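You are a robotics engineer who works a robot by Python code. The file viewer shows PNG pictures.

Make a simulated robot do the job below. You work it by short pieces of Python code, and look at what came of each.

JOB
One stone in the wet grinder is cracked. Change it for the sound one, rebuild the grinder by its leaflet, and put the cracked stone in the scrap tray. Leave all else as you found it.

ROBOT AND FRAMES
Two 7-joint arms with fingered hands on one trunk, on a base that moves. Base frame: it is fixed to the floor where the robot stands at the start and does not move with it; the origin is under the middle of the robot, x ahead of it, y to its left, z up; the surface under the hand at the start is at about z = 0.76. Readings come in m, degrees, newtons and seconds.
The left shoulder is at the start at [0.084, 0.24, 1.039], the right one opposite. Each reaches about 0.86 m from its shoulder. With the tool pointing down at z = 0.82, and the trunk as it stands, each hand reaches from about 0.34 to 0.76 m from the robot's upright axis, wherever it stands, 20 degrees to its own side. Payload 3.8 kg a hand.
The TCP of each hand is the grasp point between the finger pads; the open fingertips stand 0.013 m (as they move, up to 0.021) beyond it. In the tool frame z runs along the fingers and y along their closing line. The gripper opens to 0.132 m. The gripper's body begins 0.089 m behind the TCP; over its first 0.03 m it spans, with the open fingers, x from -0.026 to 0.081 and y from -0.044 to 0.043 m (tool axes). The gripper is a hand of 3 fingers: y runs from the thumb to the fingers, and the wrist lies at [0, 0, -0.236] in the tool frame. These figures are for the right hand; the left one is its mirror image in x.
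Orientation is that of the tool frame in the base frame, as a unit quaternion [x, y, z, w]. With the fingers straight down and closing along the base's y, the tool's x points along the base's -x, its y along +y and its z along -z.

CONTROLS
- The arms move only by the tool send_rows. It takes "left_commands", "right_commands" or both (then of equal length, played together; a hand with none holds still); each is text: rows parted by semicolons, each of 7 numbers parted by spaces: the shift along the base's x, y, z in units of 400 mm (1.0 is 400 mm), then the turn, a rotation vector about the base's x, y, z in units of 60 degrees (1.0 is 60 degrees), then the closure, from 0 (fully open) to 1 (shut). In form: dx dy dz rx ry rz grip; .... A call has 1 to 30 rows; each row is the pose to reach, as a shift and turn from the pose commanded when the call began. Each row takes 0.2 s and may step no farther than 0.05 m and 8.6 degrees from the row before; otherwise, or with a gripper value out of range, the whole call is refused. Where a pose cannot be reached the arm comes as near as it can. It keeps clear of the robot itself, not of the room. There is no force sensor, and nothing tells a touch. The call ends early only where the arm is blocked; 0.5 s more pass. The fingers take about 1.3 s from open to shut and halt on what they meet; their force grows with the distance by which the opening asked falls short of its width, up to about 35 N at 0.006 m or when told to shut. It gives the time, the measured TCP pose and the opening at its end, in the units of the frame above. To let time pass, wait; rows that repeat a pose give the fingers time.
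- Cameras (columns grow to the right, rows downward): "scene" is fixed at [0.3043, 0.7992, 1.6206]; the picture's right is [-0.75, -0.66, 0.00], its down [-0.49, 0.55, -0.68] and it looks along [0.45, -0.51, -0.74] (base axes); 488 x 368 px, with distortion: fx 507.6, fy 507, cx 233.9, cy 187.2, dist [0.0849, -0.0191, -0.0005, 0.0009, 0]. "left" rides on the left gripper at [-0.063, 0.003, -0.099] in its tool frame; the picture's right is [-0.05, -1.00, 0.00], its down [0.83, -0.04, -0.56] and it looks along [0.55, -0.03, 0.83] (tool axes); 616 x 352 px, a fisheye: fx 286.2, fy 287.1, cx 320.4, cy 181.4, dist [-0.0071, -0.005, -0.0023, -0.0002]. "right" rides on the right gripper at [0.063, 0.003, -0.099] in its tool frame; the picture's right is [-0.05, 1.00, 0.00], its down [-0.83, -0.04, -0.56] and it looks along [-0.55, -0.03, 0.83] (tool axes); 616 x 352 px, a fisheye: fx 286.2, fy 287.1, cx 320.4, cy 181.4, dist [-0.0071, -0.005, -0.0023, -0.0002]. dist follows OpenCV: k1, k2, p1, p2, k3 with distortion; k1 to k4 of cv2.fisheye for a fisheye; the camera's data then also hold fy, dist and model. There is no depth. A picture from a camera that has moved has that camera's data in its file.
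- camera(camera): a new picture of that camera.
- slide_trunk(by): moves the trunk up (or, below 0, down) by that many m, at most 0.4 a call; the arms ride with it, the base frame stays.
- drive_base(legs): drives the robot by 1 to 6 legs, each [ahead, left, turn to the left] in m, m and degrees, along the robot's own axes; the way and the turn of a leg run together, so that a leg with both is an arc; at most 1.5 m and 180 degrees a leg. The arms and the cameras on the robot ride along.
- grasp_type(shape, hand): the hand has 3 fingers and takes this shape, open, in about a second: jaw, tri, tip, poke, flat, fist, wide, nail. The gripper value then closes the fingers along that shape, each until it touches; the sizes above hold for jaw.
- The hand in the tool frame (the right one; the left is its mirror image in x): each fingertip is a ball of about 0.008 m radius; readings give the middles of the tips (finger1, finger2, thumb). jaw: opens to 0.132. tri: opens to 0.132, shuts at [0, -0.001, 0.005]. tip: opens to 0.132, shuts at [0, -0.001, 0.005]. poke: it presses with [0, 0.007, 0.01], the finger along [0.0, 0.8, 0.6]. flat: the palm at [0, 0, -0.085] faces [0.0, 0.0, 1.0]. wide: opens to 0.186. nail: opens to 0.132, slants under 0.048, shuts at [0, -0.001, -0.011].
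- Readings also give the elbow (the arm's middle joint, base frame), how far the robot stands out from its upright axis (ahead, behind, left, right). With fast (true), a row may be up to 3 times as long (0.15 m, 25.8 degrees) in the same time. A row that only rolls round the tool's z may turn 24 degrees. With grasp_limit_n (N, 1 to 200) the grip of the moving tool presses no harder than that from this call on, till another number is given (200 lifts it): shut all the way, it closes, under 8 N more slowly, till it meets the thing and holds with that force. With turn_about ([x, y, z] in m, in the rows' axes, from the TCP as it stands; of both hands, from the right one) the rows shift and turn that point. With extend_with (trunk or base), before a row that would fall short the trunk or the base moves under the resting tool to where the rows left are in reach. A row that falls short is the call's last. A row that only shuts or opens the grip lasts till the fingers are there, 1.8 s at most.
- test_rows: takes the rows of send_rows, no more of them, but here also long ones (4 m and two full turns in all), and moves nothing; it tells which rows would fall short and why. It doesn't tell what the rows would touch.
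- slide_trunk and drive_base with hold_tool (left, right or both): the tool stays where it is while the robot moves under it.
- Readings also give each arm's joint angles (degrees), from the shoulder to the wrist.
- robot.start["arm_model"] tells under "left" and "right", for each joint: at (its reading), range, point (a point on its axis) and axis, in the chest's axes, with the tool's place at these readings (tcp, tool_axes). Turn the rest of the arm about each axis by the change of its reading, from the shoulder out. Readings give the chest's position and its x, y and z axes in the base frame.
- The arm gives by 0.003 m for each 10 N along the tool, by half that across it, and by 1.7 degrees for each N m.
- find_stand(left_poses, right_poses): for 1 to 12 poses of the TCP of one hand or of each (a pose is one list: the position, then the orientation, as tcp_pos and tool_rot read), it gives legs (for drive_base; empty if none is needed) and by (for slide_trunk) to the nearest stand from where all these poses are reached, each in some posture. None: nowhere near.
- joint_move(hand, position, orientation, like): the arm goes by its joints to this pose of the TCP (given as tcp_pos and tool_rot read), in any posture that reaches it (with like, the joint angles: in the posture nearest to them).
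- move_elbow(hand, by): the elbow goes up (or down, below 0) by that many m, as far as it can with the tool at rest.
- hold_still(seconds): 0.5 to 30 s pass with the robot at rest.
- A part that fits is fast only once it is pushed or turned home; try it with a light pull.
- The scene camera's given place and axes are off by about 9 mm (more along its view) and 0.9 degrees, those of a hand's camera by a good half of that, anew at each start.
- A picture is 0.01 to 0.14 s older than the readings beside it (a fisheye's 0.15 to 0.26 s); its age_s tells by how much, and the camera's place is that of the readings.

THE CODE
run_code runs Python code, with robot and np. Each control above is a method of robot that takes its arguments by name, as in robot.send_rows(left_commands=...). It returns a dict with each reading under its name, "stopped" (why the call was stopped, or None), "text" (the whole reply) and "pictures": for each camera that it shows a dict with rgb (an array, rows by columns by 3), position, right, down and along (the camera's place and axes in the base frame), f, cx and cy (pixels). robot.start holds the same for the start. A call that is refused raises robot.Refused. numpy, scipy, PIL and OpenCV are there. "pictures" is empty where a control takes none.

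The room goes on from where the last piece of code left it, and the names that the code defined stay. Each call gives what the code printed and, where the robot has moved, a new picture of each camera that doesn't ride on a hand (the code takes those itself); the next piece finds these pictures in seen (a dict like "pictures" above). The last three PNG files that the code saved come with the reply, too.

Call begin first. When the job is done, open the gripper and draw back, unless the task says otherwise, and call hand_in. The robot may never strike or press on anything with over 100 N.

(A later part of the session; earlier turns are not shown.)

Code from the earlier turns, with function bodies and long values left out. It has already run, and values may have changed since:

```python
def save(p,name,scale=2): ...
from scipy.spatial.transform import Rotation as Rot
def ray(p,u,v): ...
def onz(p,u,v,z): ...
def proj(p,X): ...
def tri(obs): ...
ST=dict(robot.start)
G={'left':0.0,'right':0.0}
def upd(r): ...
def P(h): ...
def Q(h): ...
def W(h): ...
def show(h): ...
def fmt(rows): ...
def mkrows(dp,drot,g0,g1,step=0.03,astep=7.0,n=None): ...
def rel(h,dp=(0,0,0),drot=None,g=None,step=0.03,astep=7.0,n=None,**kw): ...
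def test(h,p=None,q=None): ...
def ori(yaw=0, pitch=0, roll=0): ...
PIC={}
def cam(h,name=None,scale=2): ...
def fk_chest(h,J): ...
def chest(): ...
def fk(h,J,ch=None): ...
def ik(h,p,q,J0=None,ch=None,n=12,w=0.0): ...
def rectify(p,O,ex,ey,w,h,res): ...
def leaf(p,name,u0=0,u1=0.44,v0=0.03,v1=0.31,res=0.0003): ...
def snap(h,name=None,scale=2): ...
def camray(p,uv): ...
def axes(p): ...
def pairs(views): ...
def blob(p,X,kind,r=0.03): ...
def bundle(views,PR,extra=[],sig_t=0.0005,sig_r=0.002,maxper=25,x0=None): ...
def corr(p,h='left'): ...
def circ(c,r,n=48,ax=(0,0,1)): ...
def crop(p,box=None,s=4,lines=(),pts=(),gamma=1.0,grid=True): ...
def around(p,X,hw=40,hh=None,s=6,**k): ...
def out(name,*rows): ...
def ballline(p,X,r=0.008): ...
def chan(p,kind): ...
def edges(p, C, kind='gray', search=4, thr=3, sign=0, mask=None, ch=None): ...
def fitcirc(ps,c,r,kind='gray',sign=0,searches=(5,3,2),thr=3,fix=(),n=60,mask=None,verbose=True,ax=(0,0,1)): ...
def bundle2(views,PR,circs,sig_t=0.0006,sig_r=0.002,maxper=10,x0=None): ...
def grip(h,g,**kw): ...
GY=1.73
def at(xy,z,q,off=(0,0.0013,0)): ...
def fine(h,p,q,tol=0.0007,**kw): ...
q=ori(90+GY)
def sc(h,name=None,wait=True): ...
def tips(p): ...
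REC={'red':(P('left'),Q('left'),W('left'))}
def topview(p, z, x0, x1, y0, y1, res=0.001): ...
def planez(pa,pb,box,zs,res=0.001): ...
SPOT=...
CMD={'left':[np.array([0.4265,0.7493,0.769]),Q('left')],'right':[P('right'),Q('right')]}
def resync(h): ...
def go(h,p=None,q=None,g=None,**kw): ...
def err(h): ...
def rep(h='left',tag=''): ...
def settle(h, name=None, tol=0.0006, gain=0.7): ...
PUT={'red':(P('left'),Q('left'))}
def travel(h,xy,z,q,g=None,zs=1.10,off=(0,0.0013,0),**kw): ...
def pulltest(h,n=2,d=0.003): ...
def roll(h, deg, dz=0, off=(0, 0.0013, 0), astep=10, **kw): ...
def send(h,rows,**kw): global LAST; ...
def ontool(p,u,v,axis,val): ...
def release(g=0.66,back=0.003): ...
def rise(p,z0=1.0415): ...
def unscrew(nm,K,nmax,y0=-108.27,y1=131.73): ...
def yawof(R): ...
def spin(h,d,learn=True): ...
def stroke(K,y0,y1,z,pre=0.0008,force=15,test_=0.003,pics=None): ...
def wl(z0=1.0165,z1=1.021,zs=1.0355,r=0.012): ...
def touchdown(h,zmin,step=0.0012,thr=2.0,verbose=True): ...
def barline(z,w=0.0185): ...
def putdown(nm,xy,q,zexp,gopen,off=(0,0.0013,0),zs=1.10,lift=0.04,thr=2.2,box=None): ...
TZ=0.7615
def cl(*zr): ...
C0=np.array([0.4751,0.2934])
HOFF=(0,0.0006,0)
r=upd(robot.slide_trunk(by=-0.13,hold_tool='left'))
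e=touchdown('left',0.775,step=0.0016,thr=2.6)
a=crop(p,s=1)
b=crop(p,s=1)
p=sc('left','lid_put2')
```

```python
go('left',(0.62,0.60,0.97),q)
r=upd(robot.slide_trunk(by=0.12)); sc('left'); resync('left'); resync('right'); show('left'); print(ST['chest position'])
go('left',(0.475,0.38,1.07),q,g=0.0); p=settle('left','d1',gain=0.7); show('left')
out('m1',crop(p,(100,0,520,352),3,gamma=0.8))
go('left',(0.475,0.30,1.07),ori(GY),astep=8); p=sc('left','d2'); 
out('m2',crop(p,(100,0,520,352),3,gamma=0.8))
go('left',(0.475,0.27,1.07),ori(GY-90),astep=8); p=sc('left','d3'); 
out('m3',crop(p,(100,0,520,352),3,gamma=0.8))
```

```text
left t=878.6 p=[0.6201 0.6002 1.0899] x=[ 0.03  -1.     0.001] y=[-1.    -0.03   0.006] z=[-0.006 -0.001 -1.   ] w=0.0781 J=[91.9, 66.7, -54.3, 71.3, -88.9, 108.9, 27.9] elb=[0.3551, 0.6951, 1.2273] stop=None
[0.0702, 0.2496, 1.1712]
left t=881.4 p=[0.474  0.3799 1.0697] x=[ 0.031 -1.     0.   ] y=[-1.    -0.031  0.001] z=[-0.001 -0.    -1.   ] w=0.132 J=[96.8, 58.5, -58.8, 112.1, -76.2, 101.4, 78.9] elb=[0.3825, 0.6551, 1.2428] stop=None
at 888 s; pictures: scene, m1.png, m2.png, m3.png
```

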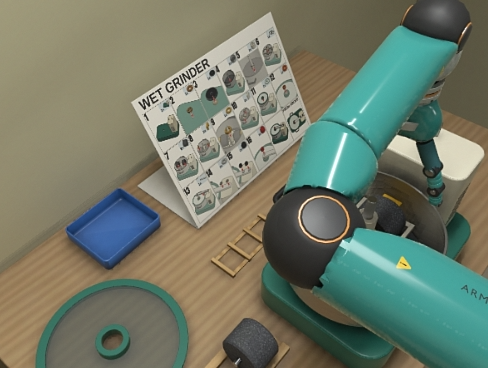

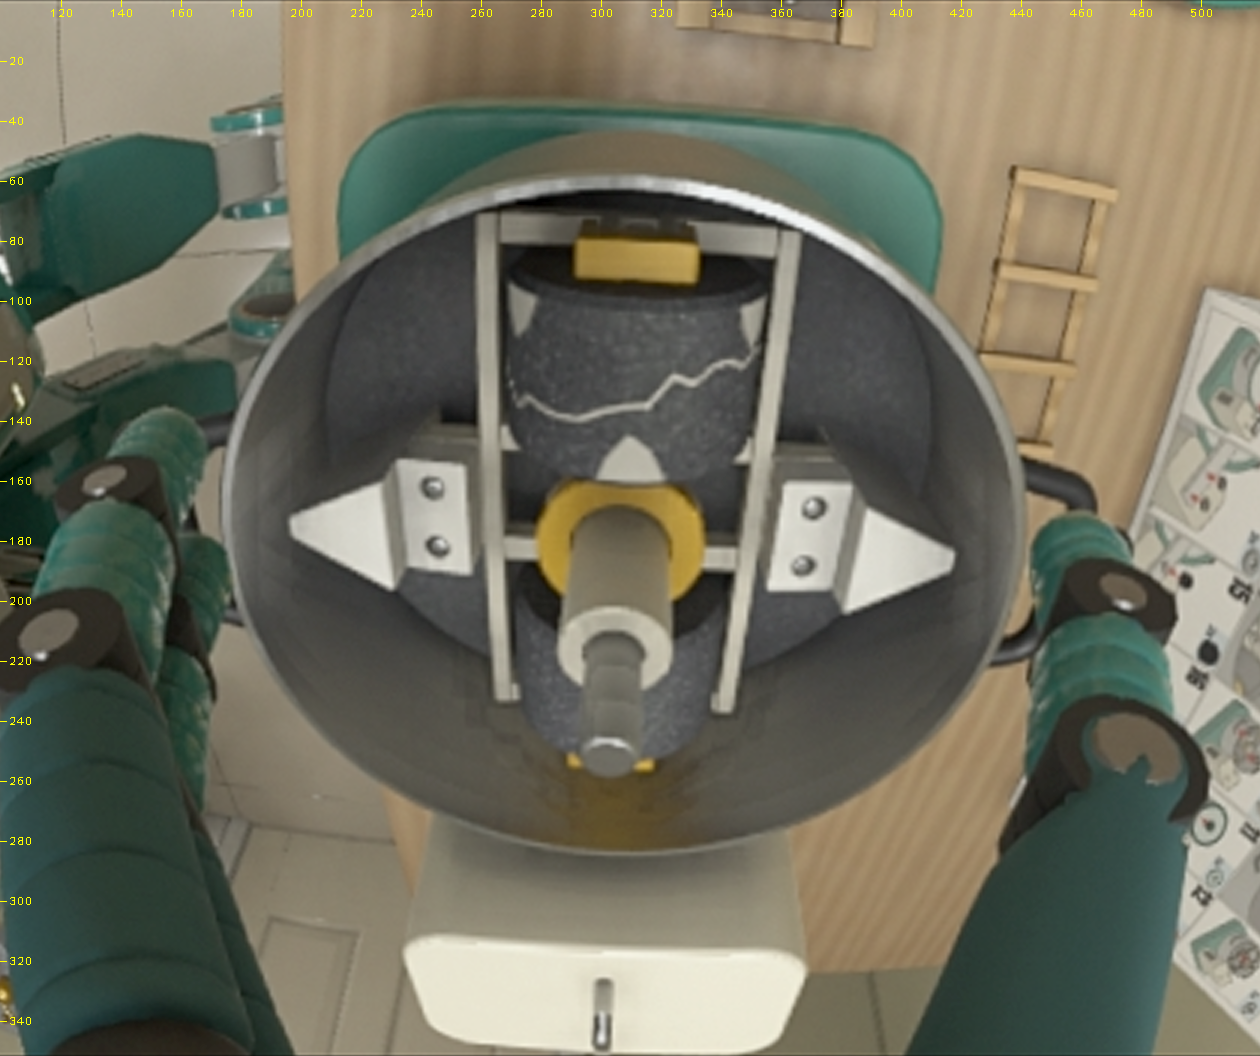

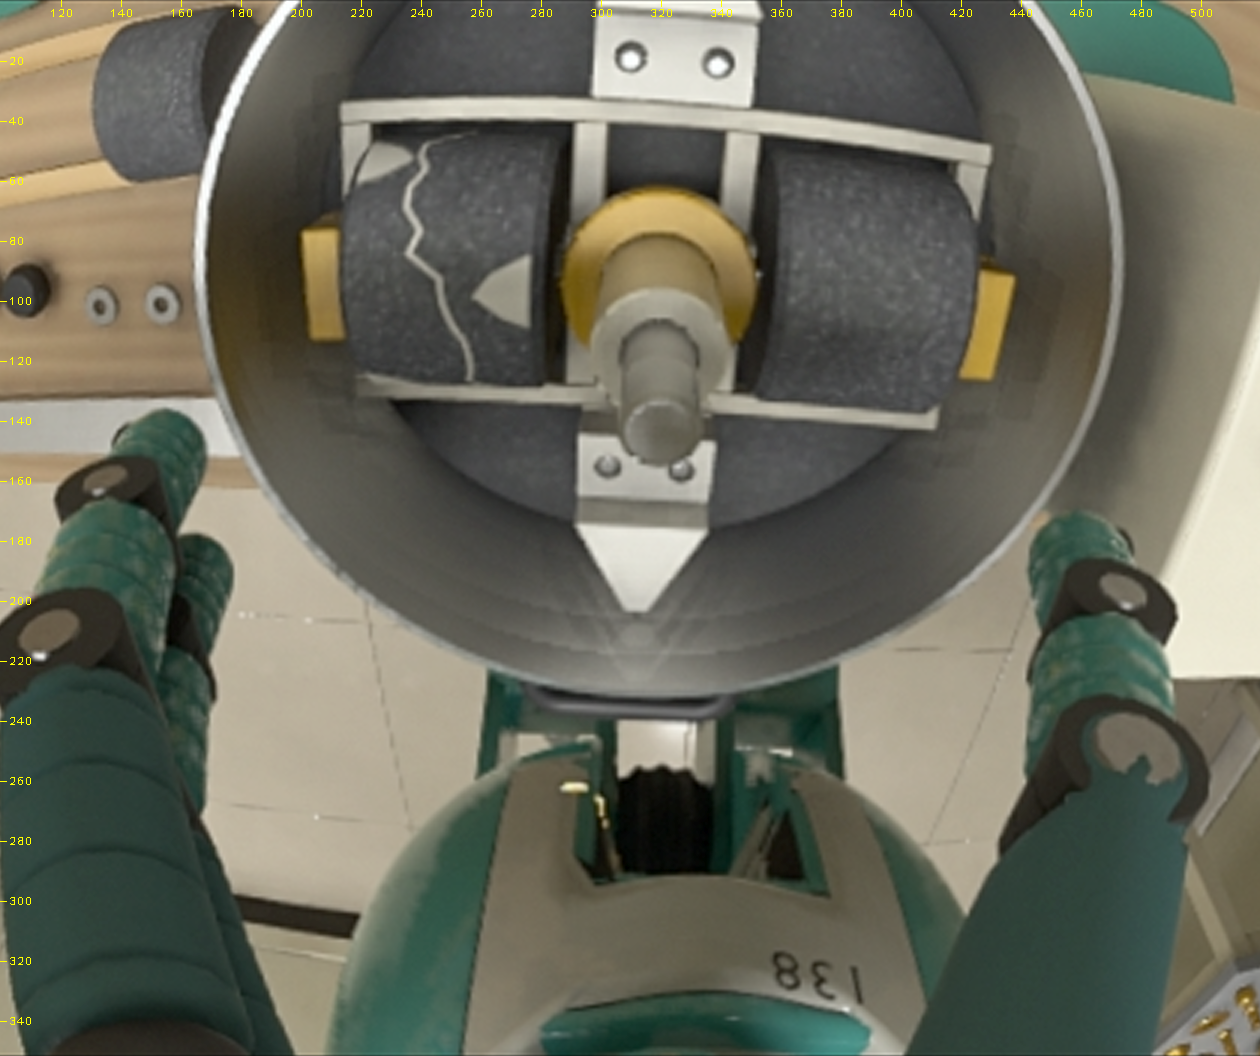

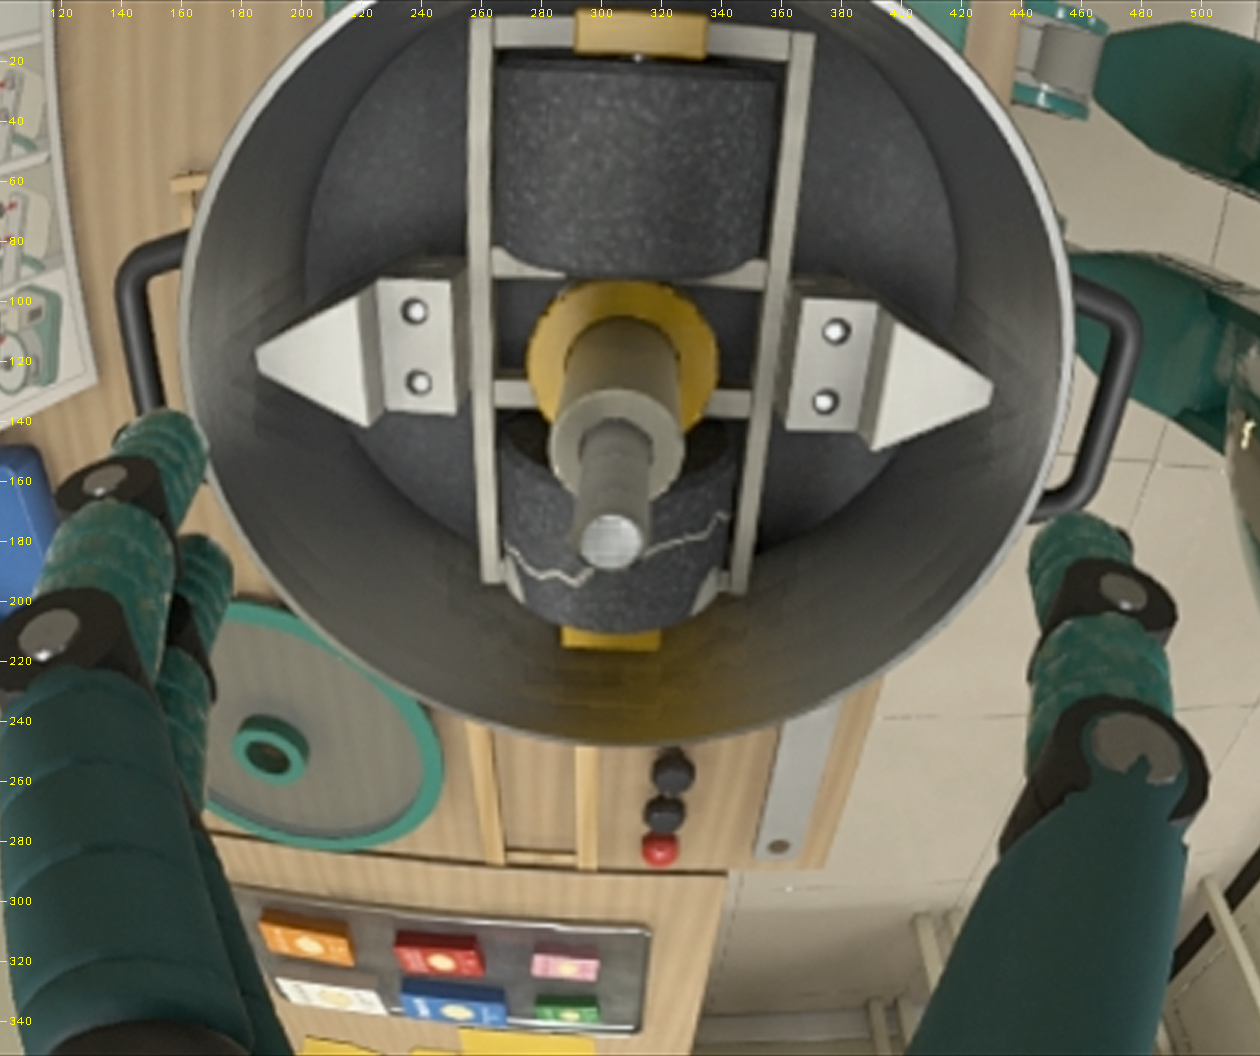

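```python
go('left',(0.475,0.36,1.07),ori(GY),astep=8)
go('left',(0.475,0.385,1.045),ori(GY),g=0.3); p=sc('left','d4'); out('m1',crop(p,(160,0,480,240),4,gamma=0.7))
go('left',(0.475,0.41,1.045),q,astep=8); go('left',(0.475,0.42,1.0),q); p=sc('left','d5'); out('m2',crop(p,(160,60,480,300),4,gamma=0.7))
go('left',(0.475,0.38,1.0),q); p=sc('left','d6'); out('m3',crop(p,(160,20,480,260),4,gamma=0.7))
```

```text
at 898 s; pictures: scene, m1.png, m2.png, m3.png
```

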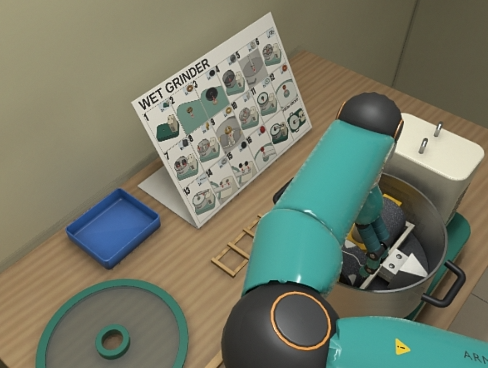

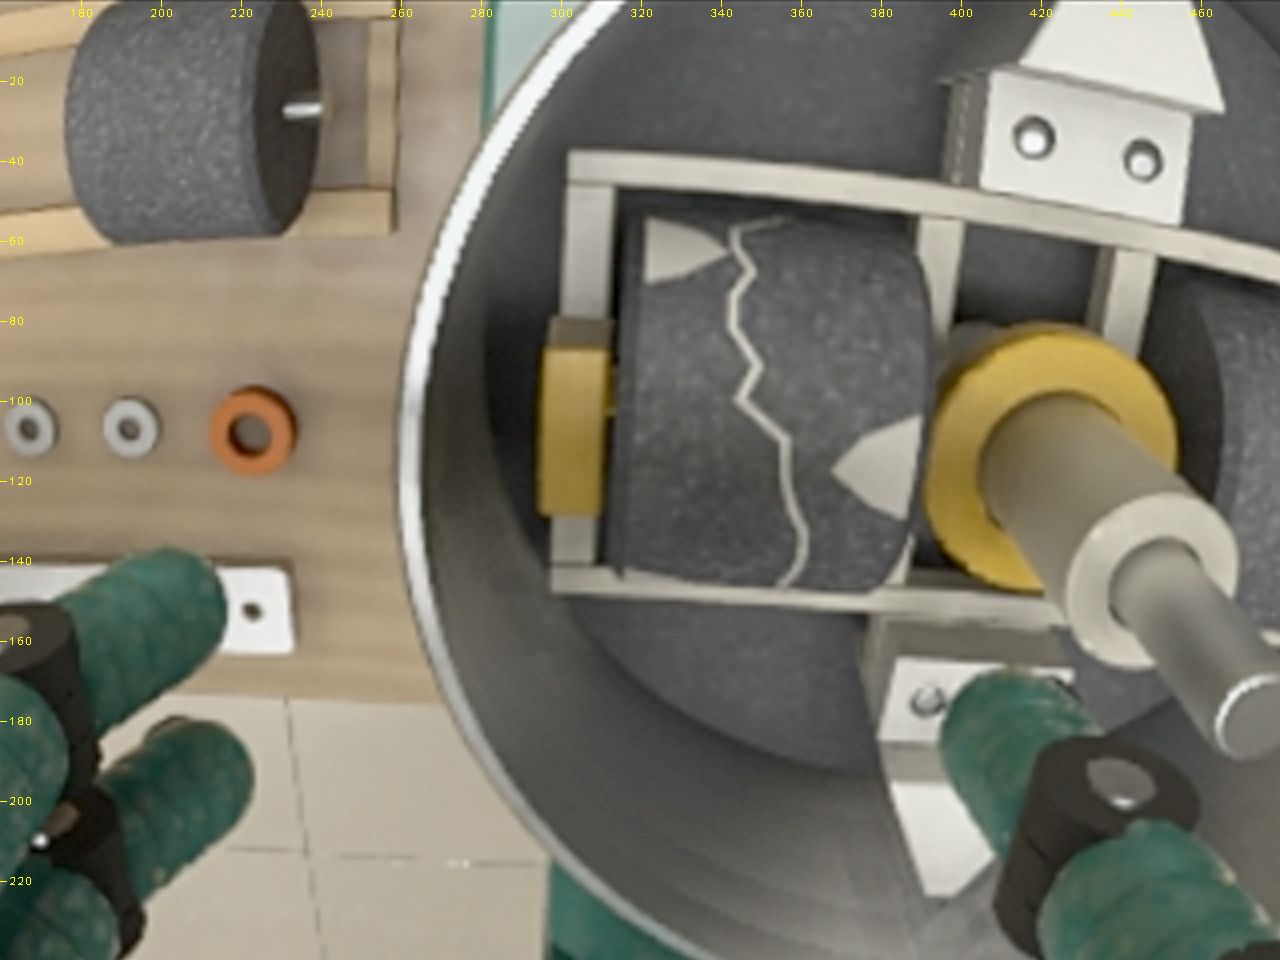

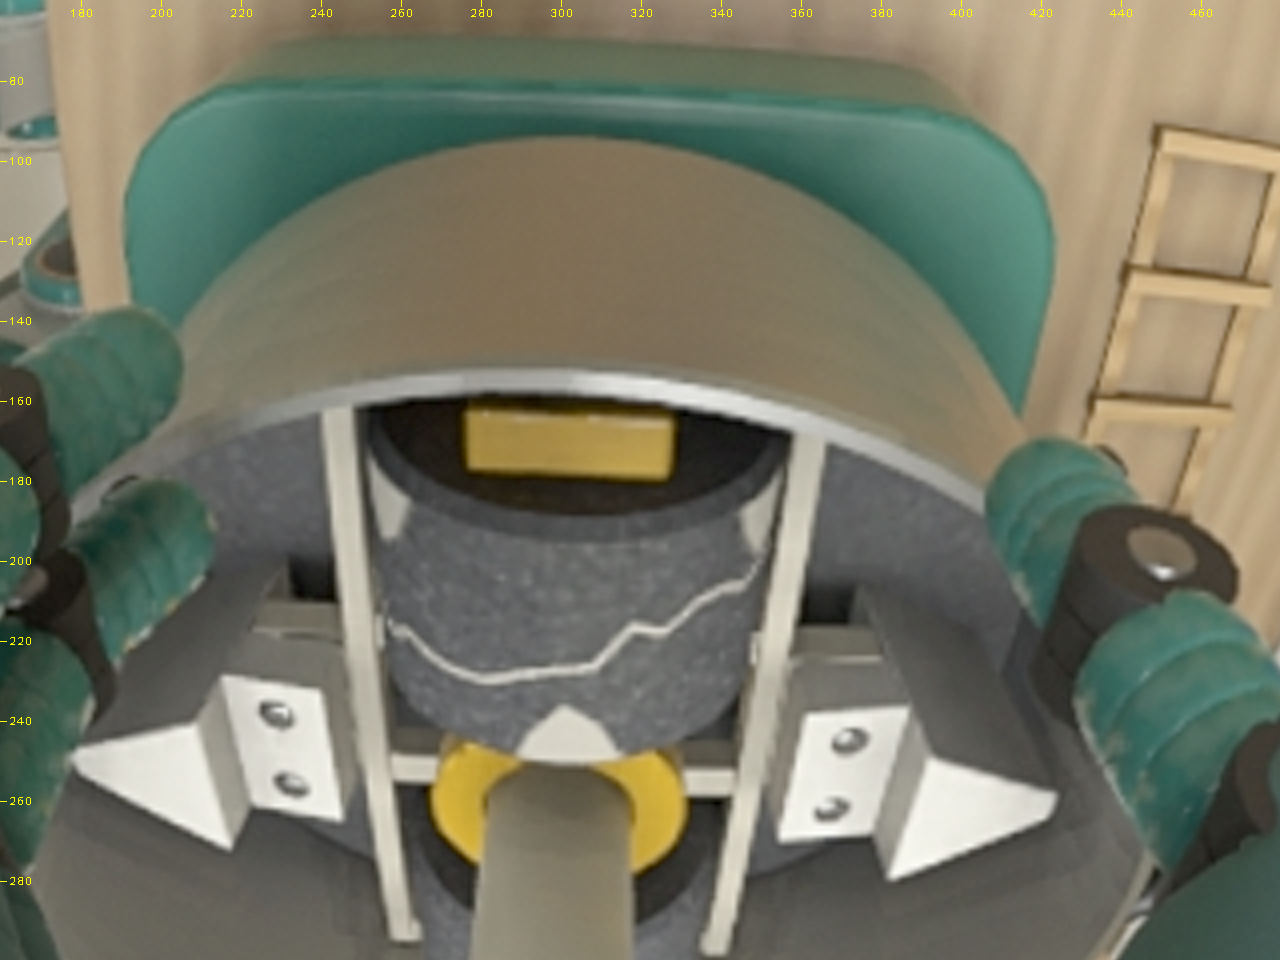

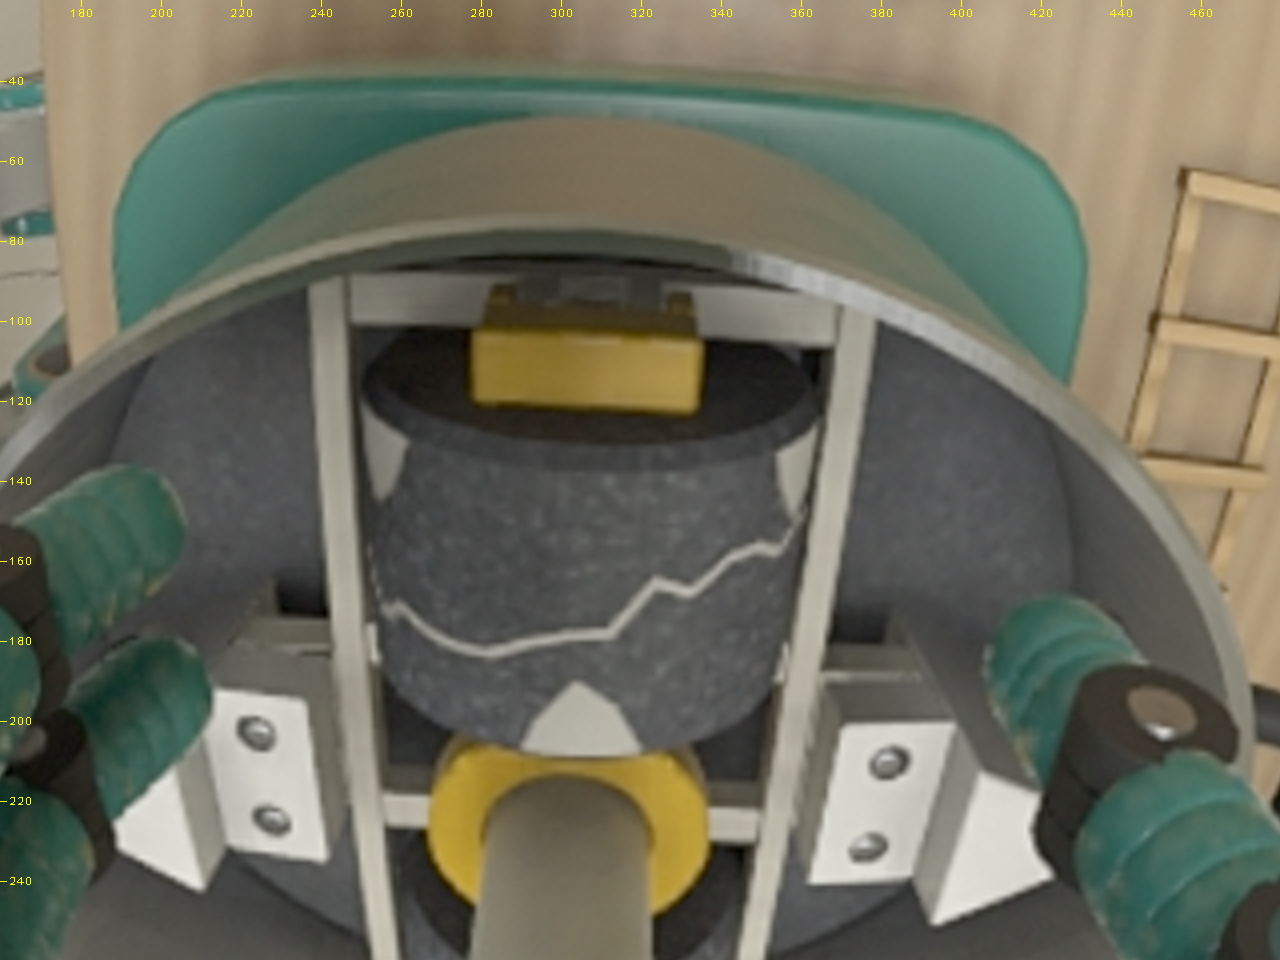

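```python
def cp(n,X,Y,x0,y0,s): return (PIC[n],x0+(X-(s-1)/2)/s,y0+(Y-(s-1)/2)/s)
d4=lambda X,Y:cp('d4',X,Y,160,0,4); d5=lambda X,Y:cp('d5',X,Y,160,60,4); d6=lambda X,Y:cp('d6',X,Y,160,20,4)
d1=lambda X,Y:cp('d1',X,Y,100,0,3); d2=lambda X,Y:cp('d2',X,Y,100,0,3); d3=lambda X,Y:cp('d3',X,Y,100,0,3)
RG=Rot.from_euler('z',GY,degrees=True)
def gl(X): return RG.inv().apply(np.array(X)-[*C0,0])
def gw(X): return RG.apply(X)+[*C0,0]
pts={'kp+x+y':[d4(541,349),d6(702,337),d1(698,241),d5(675,420),d2(302,229)],'kp+x-y':[d4(606,349),d6(698,413),d1(697,284),d5(670,480)],
'kp-x+y':[d4(539,515),d6(473,331),d1(577,237),d5(466,412),d2(310,340)],'kp-x-y':[d4(602,515),d6(473,404),d1(574,279),d5(468,471)],
'rail+x,+y':[d4(569,151),d1(801,232),d2(342,103)],'rail-x,+y':[d4(552,593),d1(477,213)],
'rail+x,-y':[d2(990,146),d3(471,15),d1(734,713)],'rail-x,-y':[d2(937,429),d3(814,33),d1(498,700)],
'riv+x+y':[d4(1034,137),d6(888,762),d1(814,508),d2(630,57),d3(420,383)],'riv+x-y':[d4(1142,160),d6(868,848),d1(802,565),d2(718,62),d3(415,310)],
'riv-x+y':[d4(928,700),d6(256,732),d1(432,487),d3(825,400)],'riv-x-y':[d6(272,820),d1(437,546),d3(836,330)],
'wip top+x+y-in':[d4(980,190),d6(842,722),d1(783,480)],'wip tri +x+y':[d4(1020,65),d6(982,770),d1(868,505)],'wip tip':[d1(954,555),d3(256,358),d5(1057,800)],
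'chip apex':[d4(833,470),d6(577,682),d1(629,435),d2(471,298)],'chip base+x':[d4(921,416),d6(640,753),d2(529,253)],'chip base-x':[d4(912,520),d6(520,749),d2(529,329)],
'cross in +x':[d4(920,217),d2(575,122)],'cross in2 +x':[d4(963,220),d2(607,123)],'cross out +x':[d4(614,186),d2(371,124),d6(834,346)]}
for k,v in pts.items():
    X,e=tri(v); print(f'{k:16s}',gl(X).round(4),(e*1000).round(1))
DV=[PIC[k] for k in('d1','d2','d3','d4','d6')]
X,_=tri([d1(620,545),d2(659,283),d3(622,365)]); print(X)
br,_=fitcirc(DV,[*C0,X[2]],0.027,'yel',-1,searches=(4,3,2),thr=6)
dr,_=fitcirc(DV,[*C0,0.968],0.125,'gray',-1,searches=(5,3,2),thr=6,n=120)
out('m1',[around(p,[*C0,br[2]],60,s=4,lines=[circ(br[:3],br[3])]) for p in DV[1:4]],[crop(p,s=1,lines=[circ(dr[:3],dr[3])]) for p in DV[:2]])
```

```text
kp+x+y           [0.0178 0.1032 0.9427] [0.4 0.6 0.6 0.9 0.2]
kp+x-y           [0.0182 0.0913 0.9428] [0.5 0.8 0.3 0.6]
kp-x+y           [-0.0155  0.103   0.9436] [0.5 0.8 0.2 0.6 0.5]
kp-x-y           [-0.0158  0.0905  0.9413] [0.5 0.8 0.2 0.6]
rail+x,+y        [0.0515 0.1015 0.9087] [0.6 0.4 0.3]
rail-x,+y        [-0.0496  0.1018  0.9086] [0. 0.]
rail+x,-y        [ 0.0511 -0.1015  0.9086] [0.9 0.9 1. ]
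rail-x,-y        [-0.0501 -0.1014  0.9085] [0.1 0.3 0.4]
riv+x+y          [0.0652 0.012  0.9258] [1.1 0.8 0.1 0.6 0.5]
riv+x-y          [ 0.0652 -0.0122  0.9253] [0.9 0.8 0.5 0.7 0.4]
riv-x+y          [-0.0645  0.012   0.9248] [0.7 0.7 0.1 0.2]
riv-x-y          [-0.0646 -0.0119  0.9254] [0.4 0.3 0.3]
wip top+x+y-in   [0.0534 0.0211 0.9249] [0.2 0.3 0.3]
wip tri +x+y     [0.0797 0.0211 0.9386] [0.2 0.5 0.6]
wip tip          [0.1177 0.0003 0.9334] [0.7 0.3 0.9]
chip apex        [0.0016 0.0501 0.9561] [0.9 0.5 0.  0.6]
chip base+x      [0.013  0.0348 0.9539] [0.7 1.  0.6]
chip base-x      [-0.0074  0.0342  0.9544] [1.4 0.7 0.9]
cross in +x      [0.0442 0.0284 0.9085] [0.3 0.3]
cross in2 +x     [0.0445 0.0188 0.908 ] [0.6 0.6]
cross out +x     [0.0443 0.0922 0.9082] [0.7 0.5 0.3]
[0.4758 0.2934 0.9356]
circle [0.4757 0.2936 0.9376 0.0281] n [39, 44, 45, 47, 35] med 0.42
circle [0.4756 0.2938 0.9704 0.1245] n [54, 58, 48, 59, 13] med 0.29
at 898 s; pictures: m1.png
```

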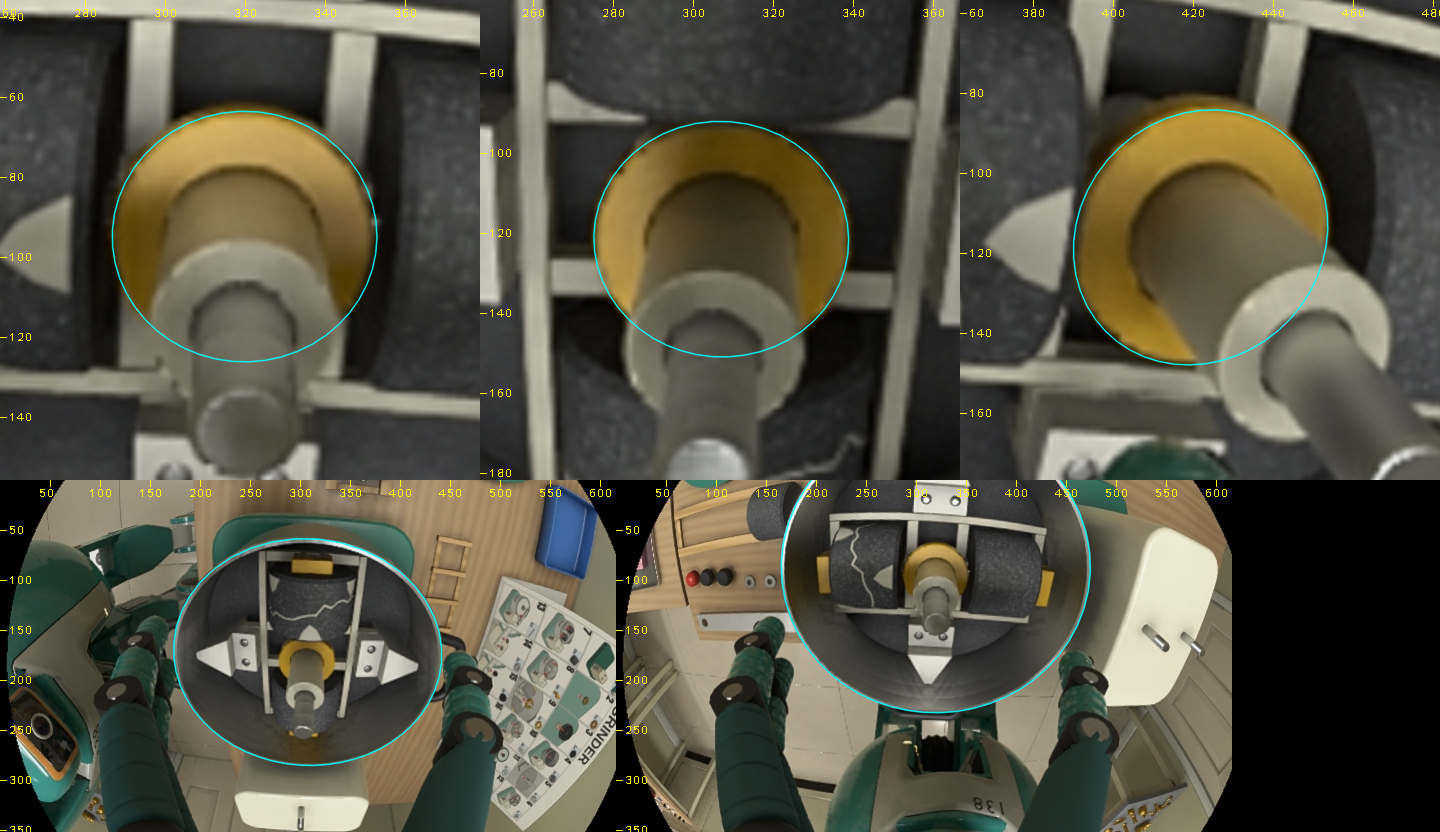

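```python
C0=np.array([0.4755,0.2935])
go('left',(0.475,0.39,1.06),q); go('left',(0.53,0.34,1.06),ori(GY),astep=8)
go('left',gw([0.055,0,1.06]),ori(GY),g=0.2); go('left',gw([0.055,0,0.99]),step=0.015); p=sc('left','e1'); show('left')
out('m1',crop(p,(200,80,420,260),6,gamma=0.6,lines=[circ([*C0,0.937],0.028),circ([*C0,0.927],0.028)]))
go('left',gw([0.055,0,1.06]),step=0.02); go('left',gw([0.05,0.097,1.06]),g=0.6); go('left',gw([0.035,0.097,0.995]),step=0.015); p=sc('left','e2')
out('m2',crop(p,(220,60,440,240),6,gamma=0.6))
```

```text
left t=904.7 p=[0.5302 0.2939 0.9908] x=[-1.    -0.03  -0.003] y=[-0.03   1.    -0.002] z=[ 0.003 -0.002 -1.   ] w=0.1044 J=[99.4, 42.3, -73.4, 95.5, -84.1, 90.0, -13.9] elb=[0.4219, 0.5725, 1.2219] stop=None
at 909 s; pictures: scene, m1.png, m2.png
```

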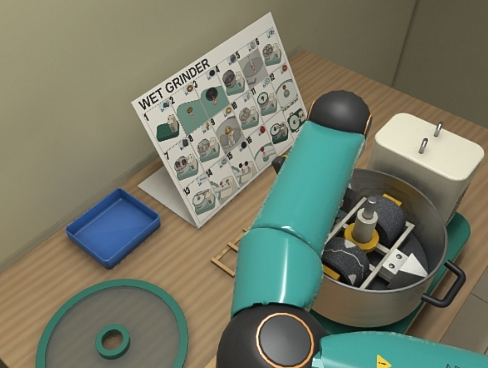

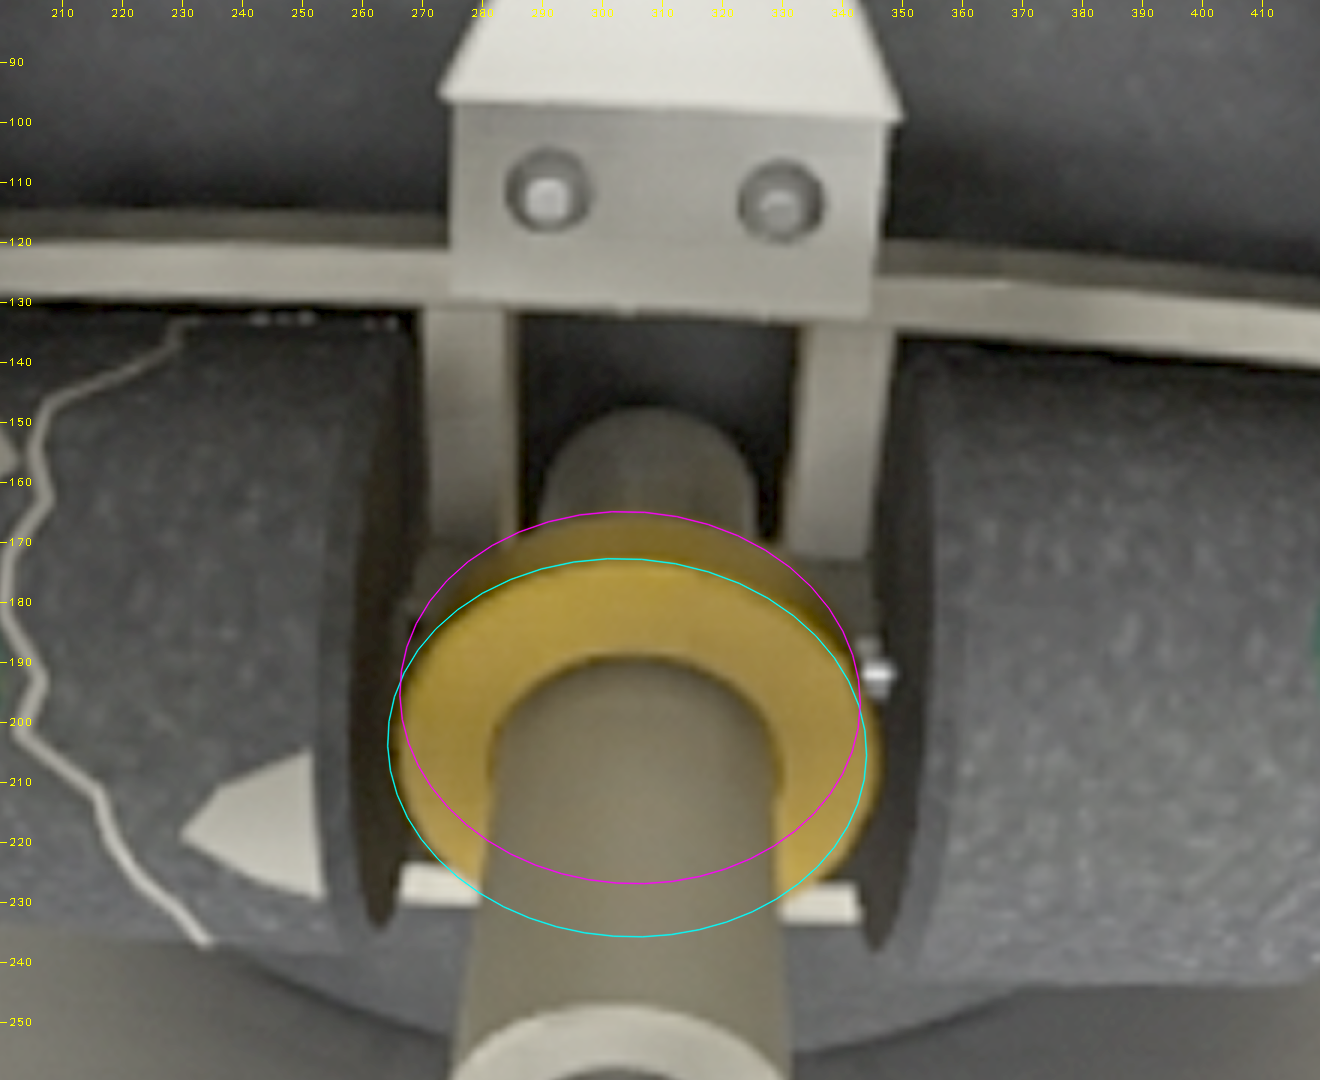

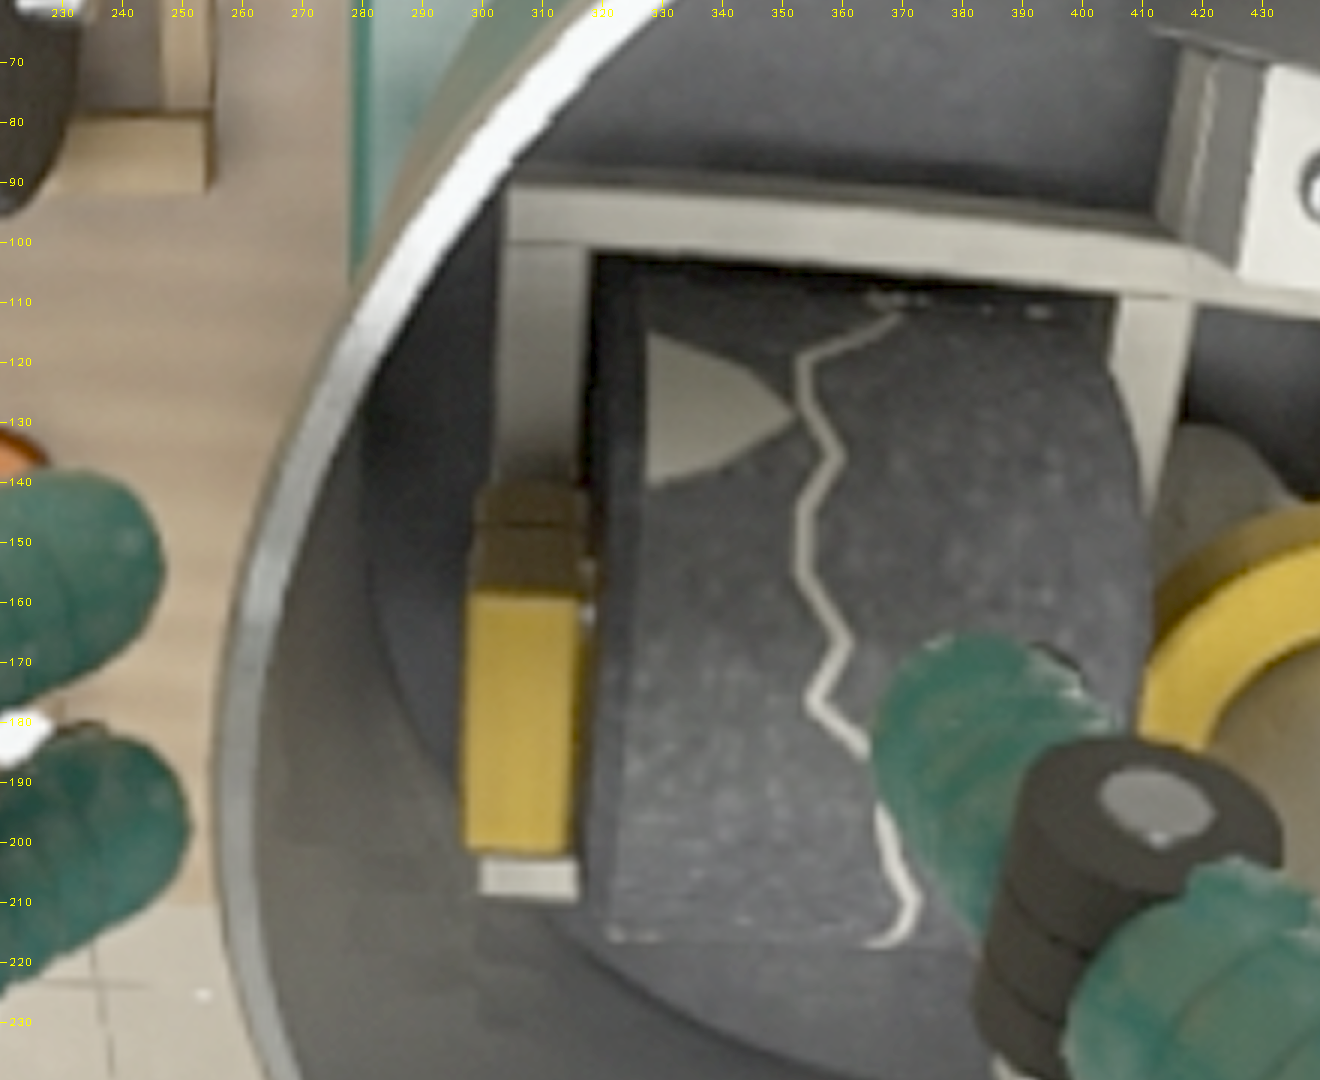

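```python
p=sc('left'); rep(); show('left'); print(CMD['left'][0],G)
def box(c,hs,R=RG,faces='top'):
    c=np.array(c); out_=[]
    for sz in ((1,) if faces=='top' else (1,-1)):
        P4=[c+R.apply([sx*hs[0],sy*hs[1],sz*hs[2]]) for sx,sy in((1,1),(1,-1),(-1,-1),(-1,1),(1,1))]
        out_.append(np.array([P4[i]+(P4[i+1]-P4[i])*t for i in range(4) for t in np.linspace(0,1,6)]))
    return out_
DV=[PIC[k] for k in('d1','d2','d3','d4','d6','e1','e2')]
di,_=fitcirc(DV,[*C0,0.970],0.1205,'gray',1,searches=(2.5,2),thr=4,n=120,fix=())
UY=RG.apply([0,1,0])
def stone(c,r=0.04,hw=0.029,ch=0.003,u=UY):
    return [circ(c+u*hw,r-ch,ax=u),circ(c+u*(hw-ch),r,ax=u),circ(c-u*(hw-ch),r,ax=u),circ(c-u*hw,r-ch,ax=u)]
SC=gw([0,0.060,0.916]); KC=gw([0.0006,0.097,0.929])
Ls=stone(SC)+box(KC,(0.017,0.006,0.014),faces='both')+[circ(di[:3],di[3],120)]
out('m1',crop(PIC['e2'],(240,80,440,240),6,gamma=0.6,lines=Ls))
out('m2',crop(PIC['d6'],(220,70,400,230),6,gamma=0.6,lines=Ls))
```

```text
 p [0.5062 0.3908 0.9954] e_mm [-1.4 -0.7  0.4] e_deg [-0.1  -0.1  -0.01] w 0.0517
left t=909.9 p=[0.5062 0.3908 0.9954] x=[-1.    -0.03  -0.002] y=[-0.03   1.    -0.002] z=[ 0.002 -0.002 -1.   ] w=0.0517 J=[95.0, 59.4, -70.8, 109.4, -82.6, 90.1, -17.4] elb=[0.3809, 0.6617, 1.2272] stop=None
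[0.5076 0.3915 0.995 ] {'left': 0.6, 'right': 0.0}
circle [0.4756 0.2936 0.9701 0.1215] n [98, 75, 87, 70, 63, 33, 88] med 0.34
at 910 s; pictures: scene, m1.png, m2.png
```

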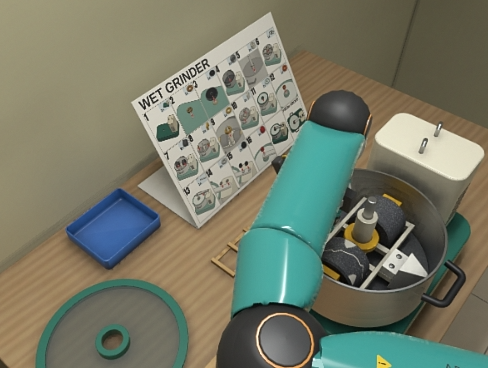

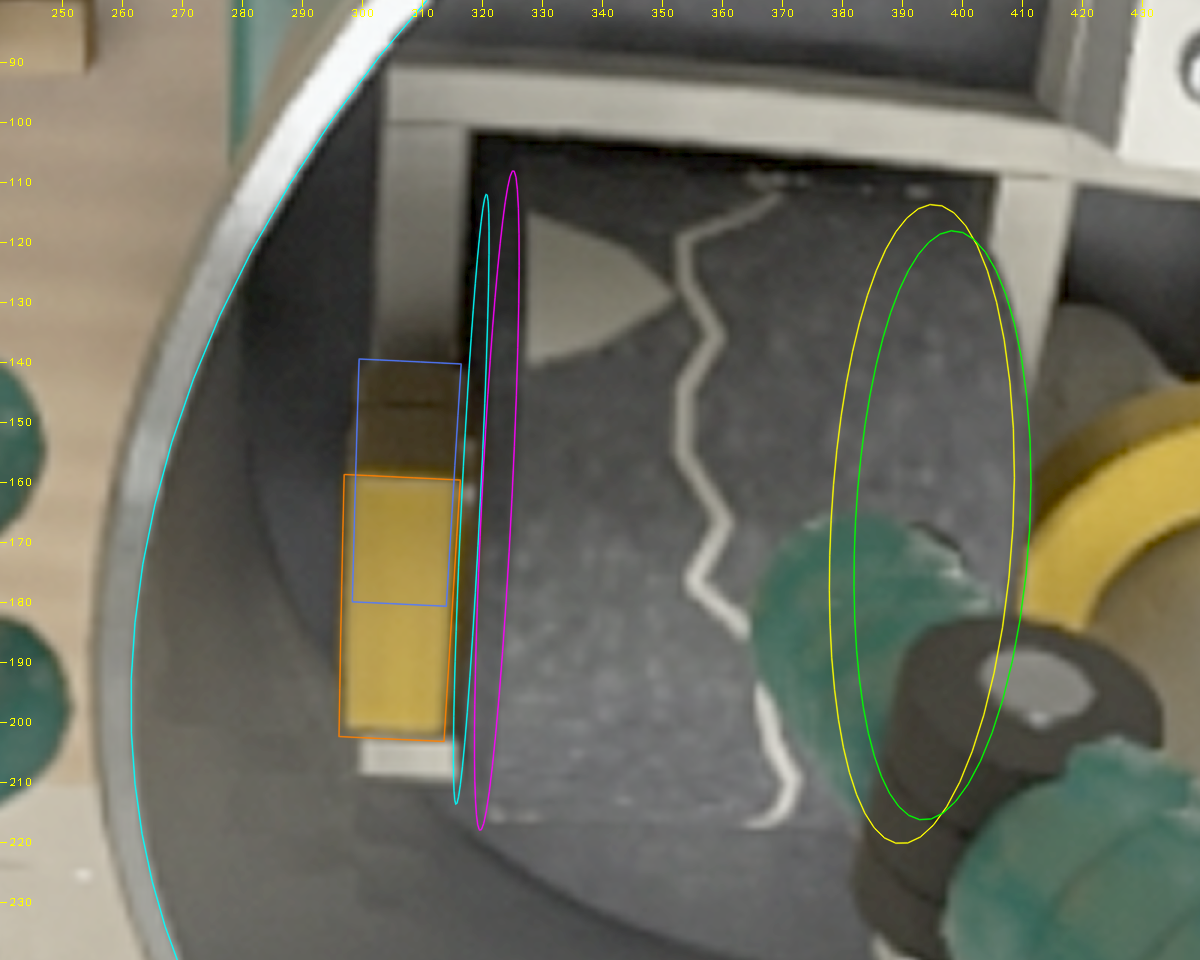

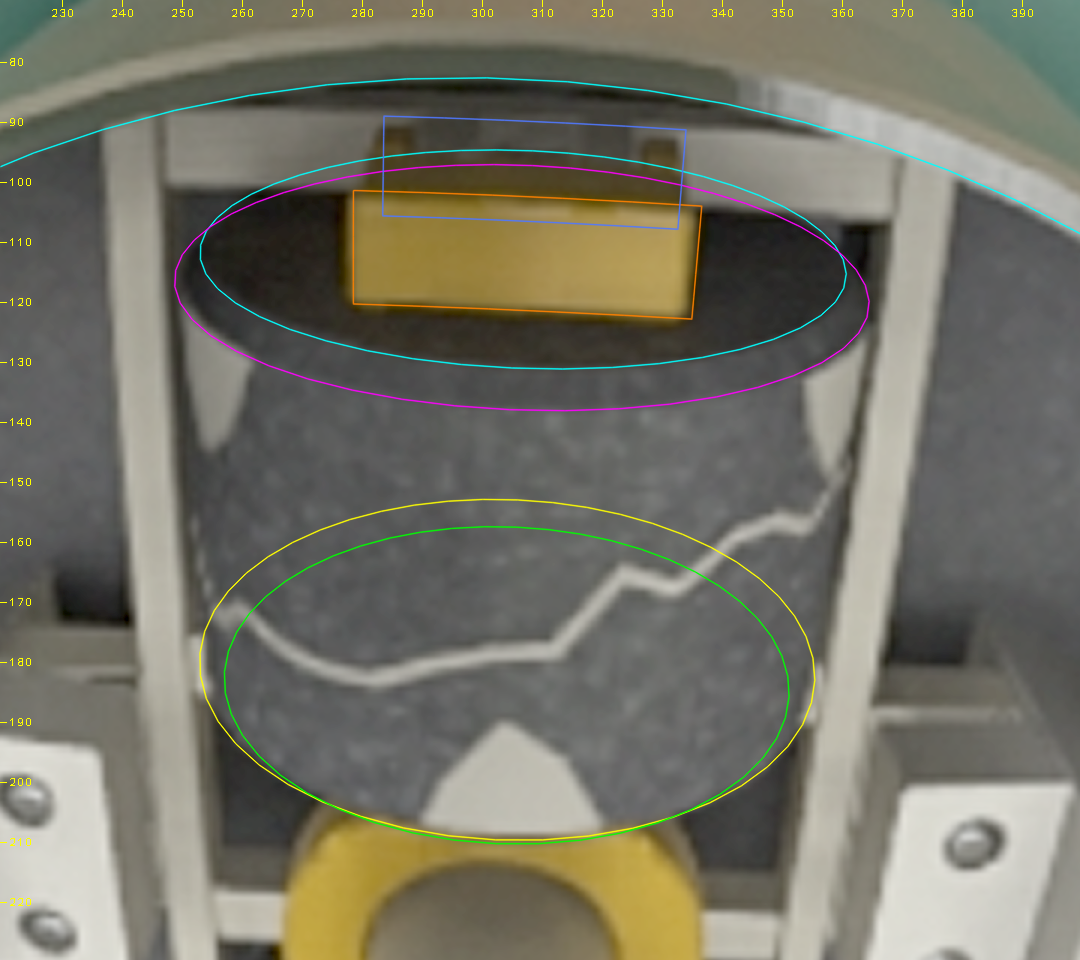

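```python
go('left',gw([0.035,0.097,1.07]),step=0.02)
go('left',at(C0,1.07,q,HOFF),q,g=0.43,astep=8); settle('left',gain=0.7)
go('left',at(C0,0.98,q,HOFF),q,step=0.015); p=settle('left',gain=0.6); rep(); a=crop(p,(170,60,440,352),2.5,gamma=0.7,lines=[circ([*C0,0.937],0.028)])
go('left',at(C0,0.952,q,HOFF),q,step=0.006)
e=touchdown('left',0.9378,step=0.0013,thr=2.2); p=sc('left','br0'); rep(); print(p['ft'])
out('m1',[a,crop(p,(170,60,440,352),2.5,gamma=0.7,lines=[circ([*C0,0.937],0.028)])])
```

```text
p [0.4762 0.2929 0.9803] e_mm [ 0.1 -0.6  0.3] e_deg [ 0.08 -0.16 -0.04] w 0.0739
NO TOUCH [(0.9518, 1.1), (0.9507, 1.3), (0.9494, 1.3), (0.9476, 0.8), (0.9463, 0.8), (0.9455, 1.3), (0.9432, 0.3), (0.9423, 0.7), (0.9411, 0.8), (0.9409, 1.9), (0.9398, 2.1)]
 p [0.4751 0.2929 0.9398] e_mm [-1.  -0.6  2.1] e_deg [ 0.06 -0.17 -0.09] w 0.0739
[[-0.0123, 0.0446, 0.0052], [0.0124, 0.0451, 0.005], [0.0006, -0.0473, 0.0037]]
at 932 s; pictures: scene, m1.png
```

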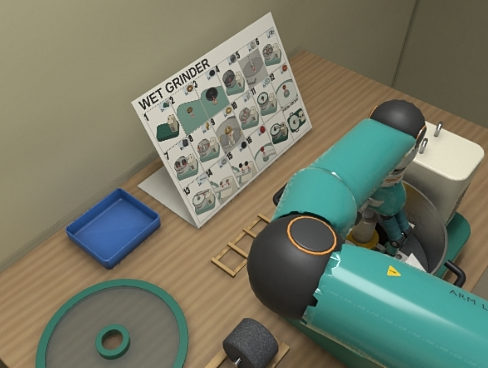

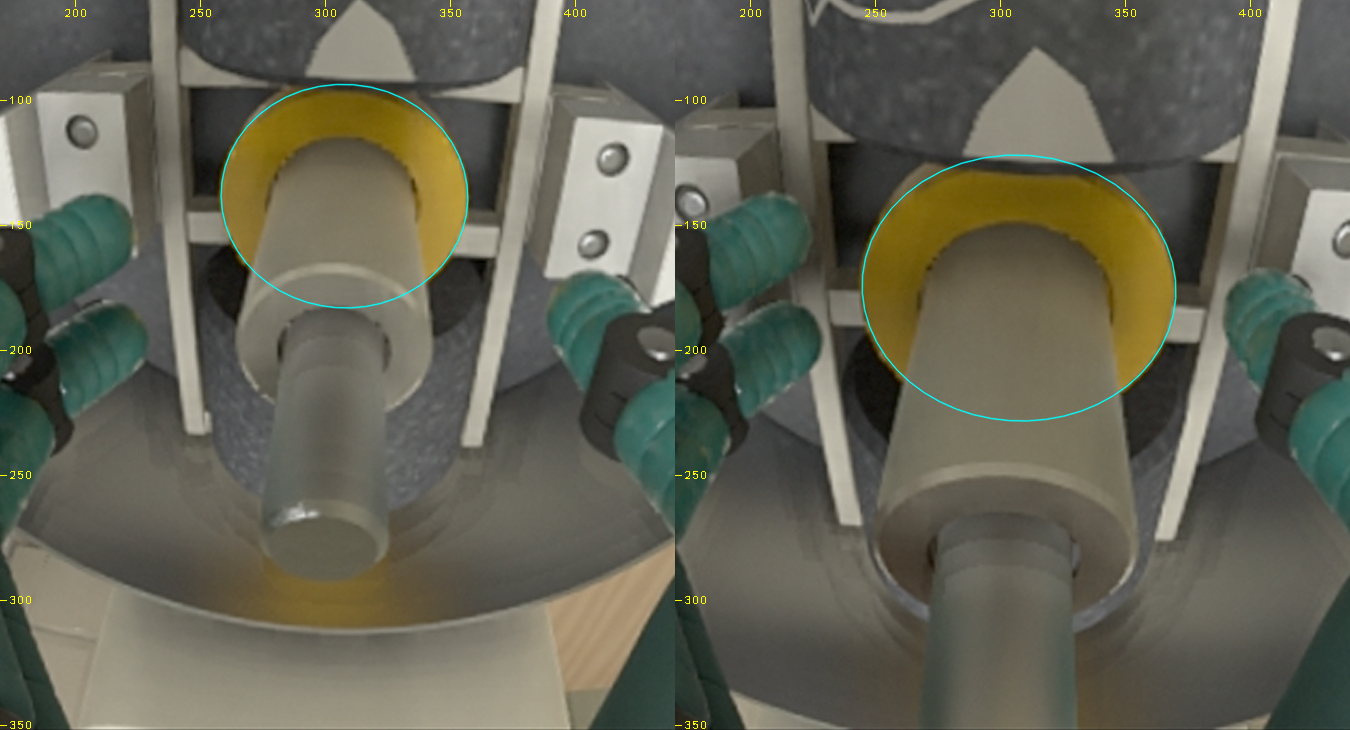

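```python
rel('left',(0.0004,0.0004,0.0012)); 
grip('left',1.0,grasp_limit_n=10); p=sc('left','br1'); rep(); print(p['ft']); REC['brass']=(P('left'),Q('left'),W('left')); ims=[crop(p,(200,80,420,300),2.5,gamma=0.7)]
for d in (0.005,0.008):
    rel('left',(0,0,d),step=0.003); p=sc('left'); rep(); ims.append(crop(p,(200,80,420,300),2.5,gamma=0.7))
out('m1',ims)
```

```text
p [0.4769 0.2935 0.9393] e_mm [ 0.4 -0.4  0.4] e_deg [ 0.08 -0.29 -0.03] w 0.0494
[[-0.0121, 0.033, 0.0061], [0.0119, 0.0327, 0.0047], [0.0005, -0.0328, 0.0047]]
 p [0.4764 0.2942 0.9454] e_mm [-0.1  0.3  1.5] e_deg [ 0.02 -0.19 -0.02] w 0.0494
 p [0.4771 0.2931 0.9519] e_mm [ 0.6 -0.9 -0. ] e_deg [ 0.06 -0.18 -0.07] w 0.0494
at 937 s; pictures: scene, m1.png
```

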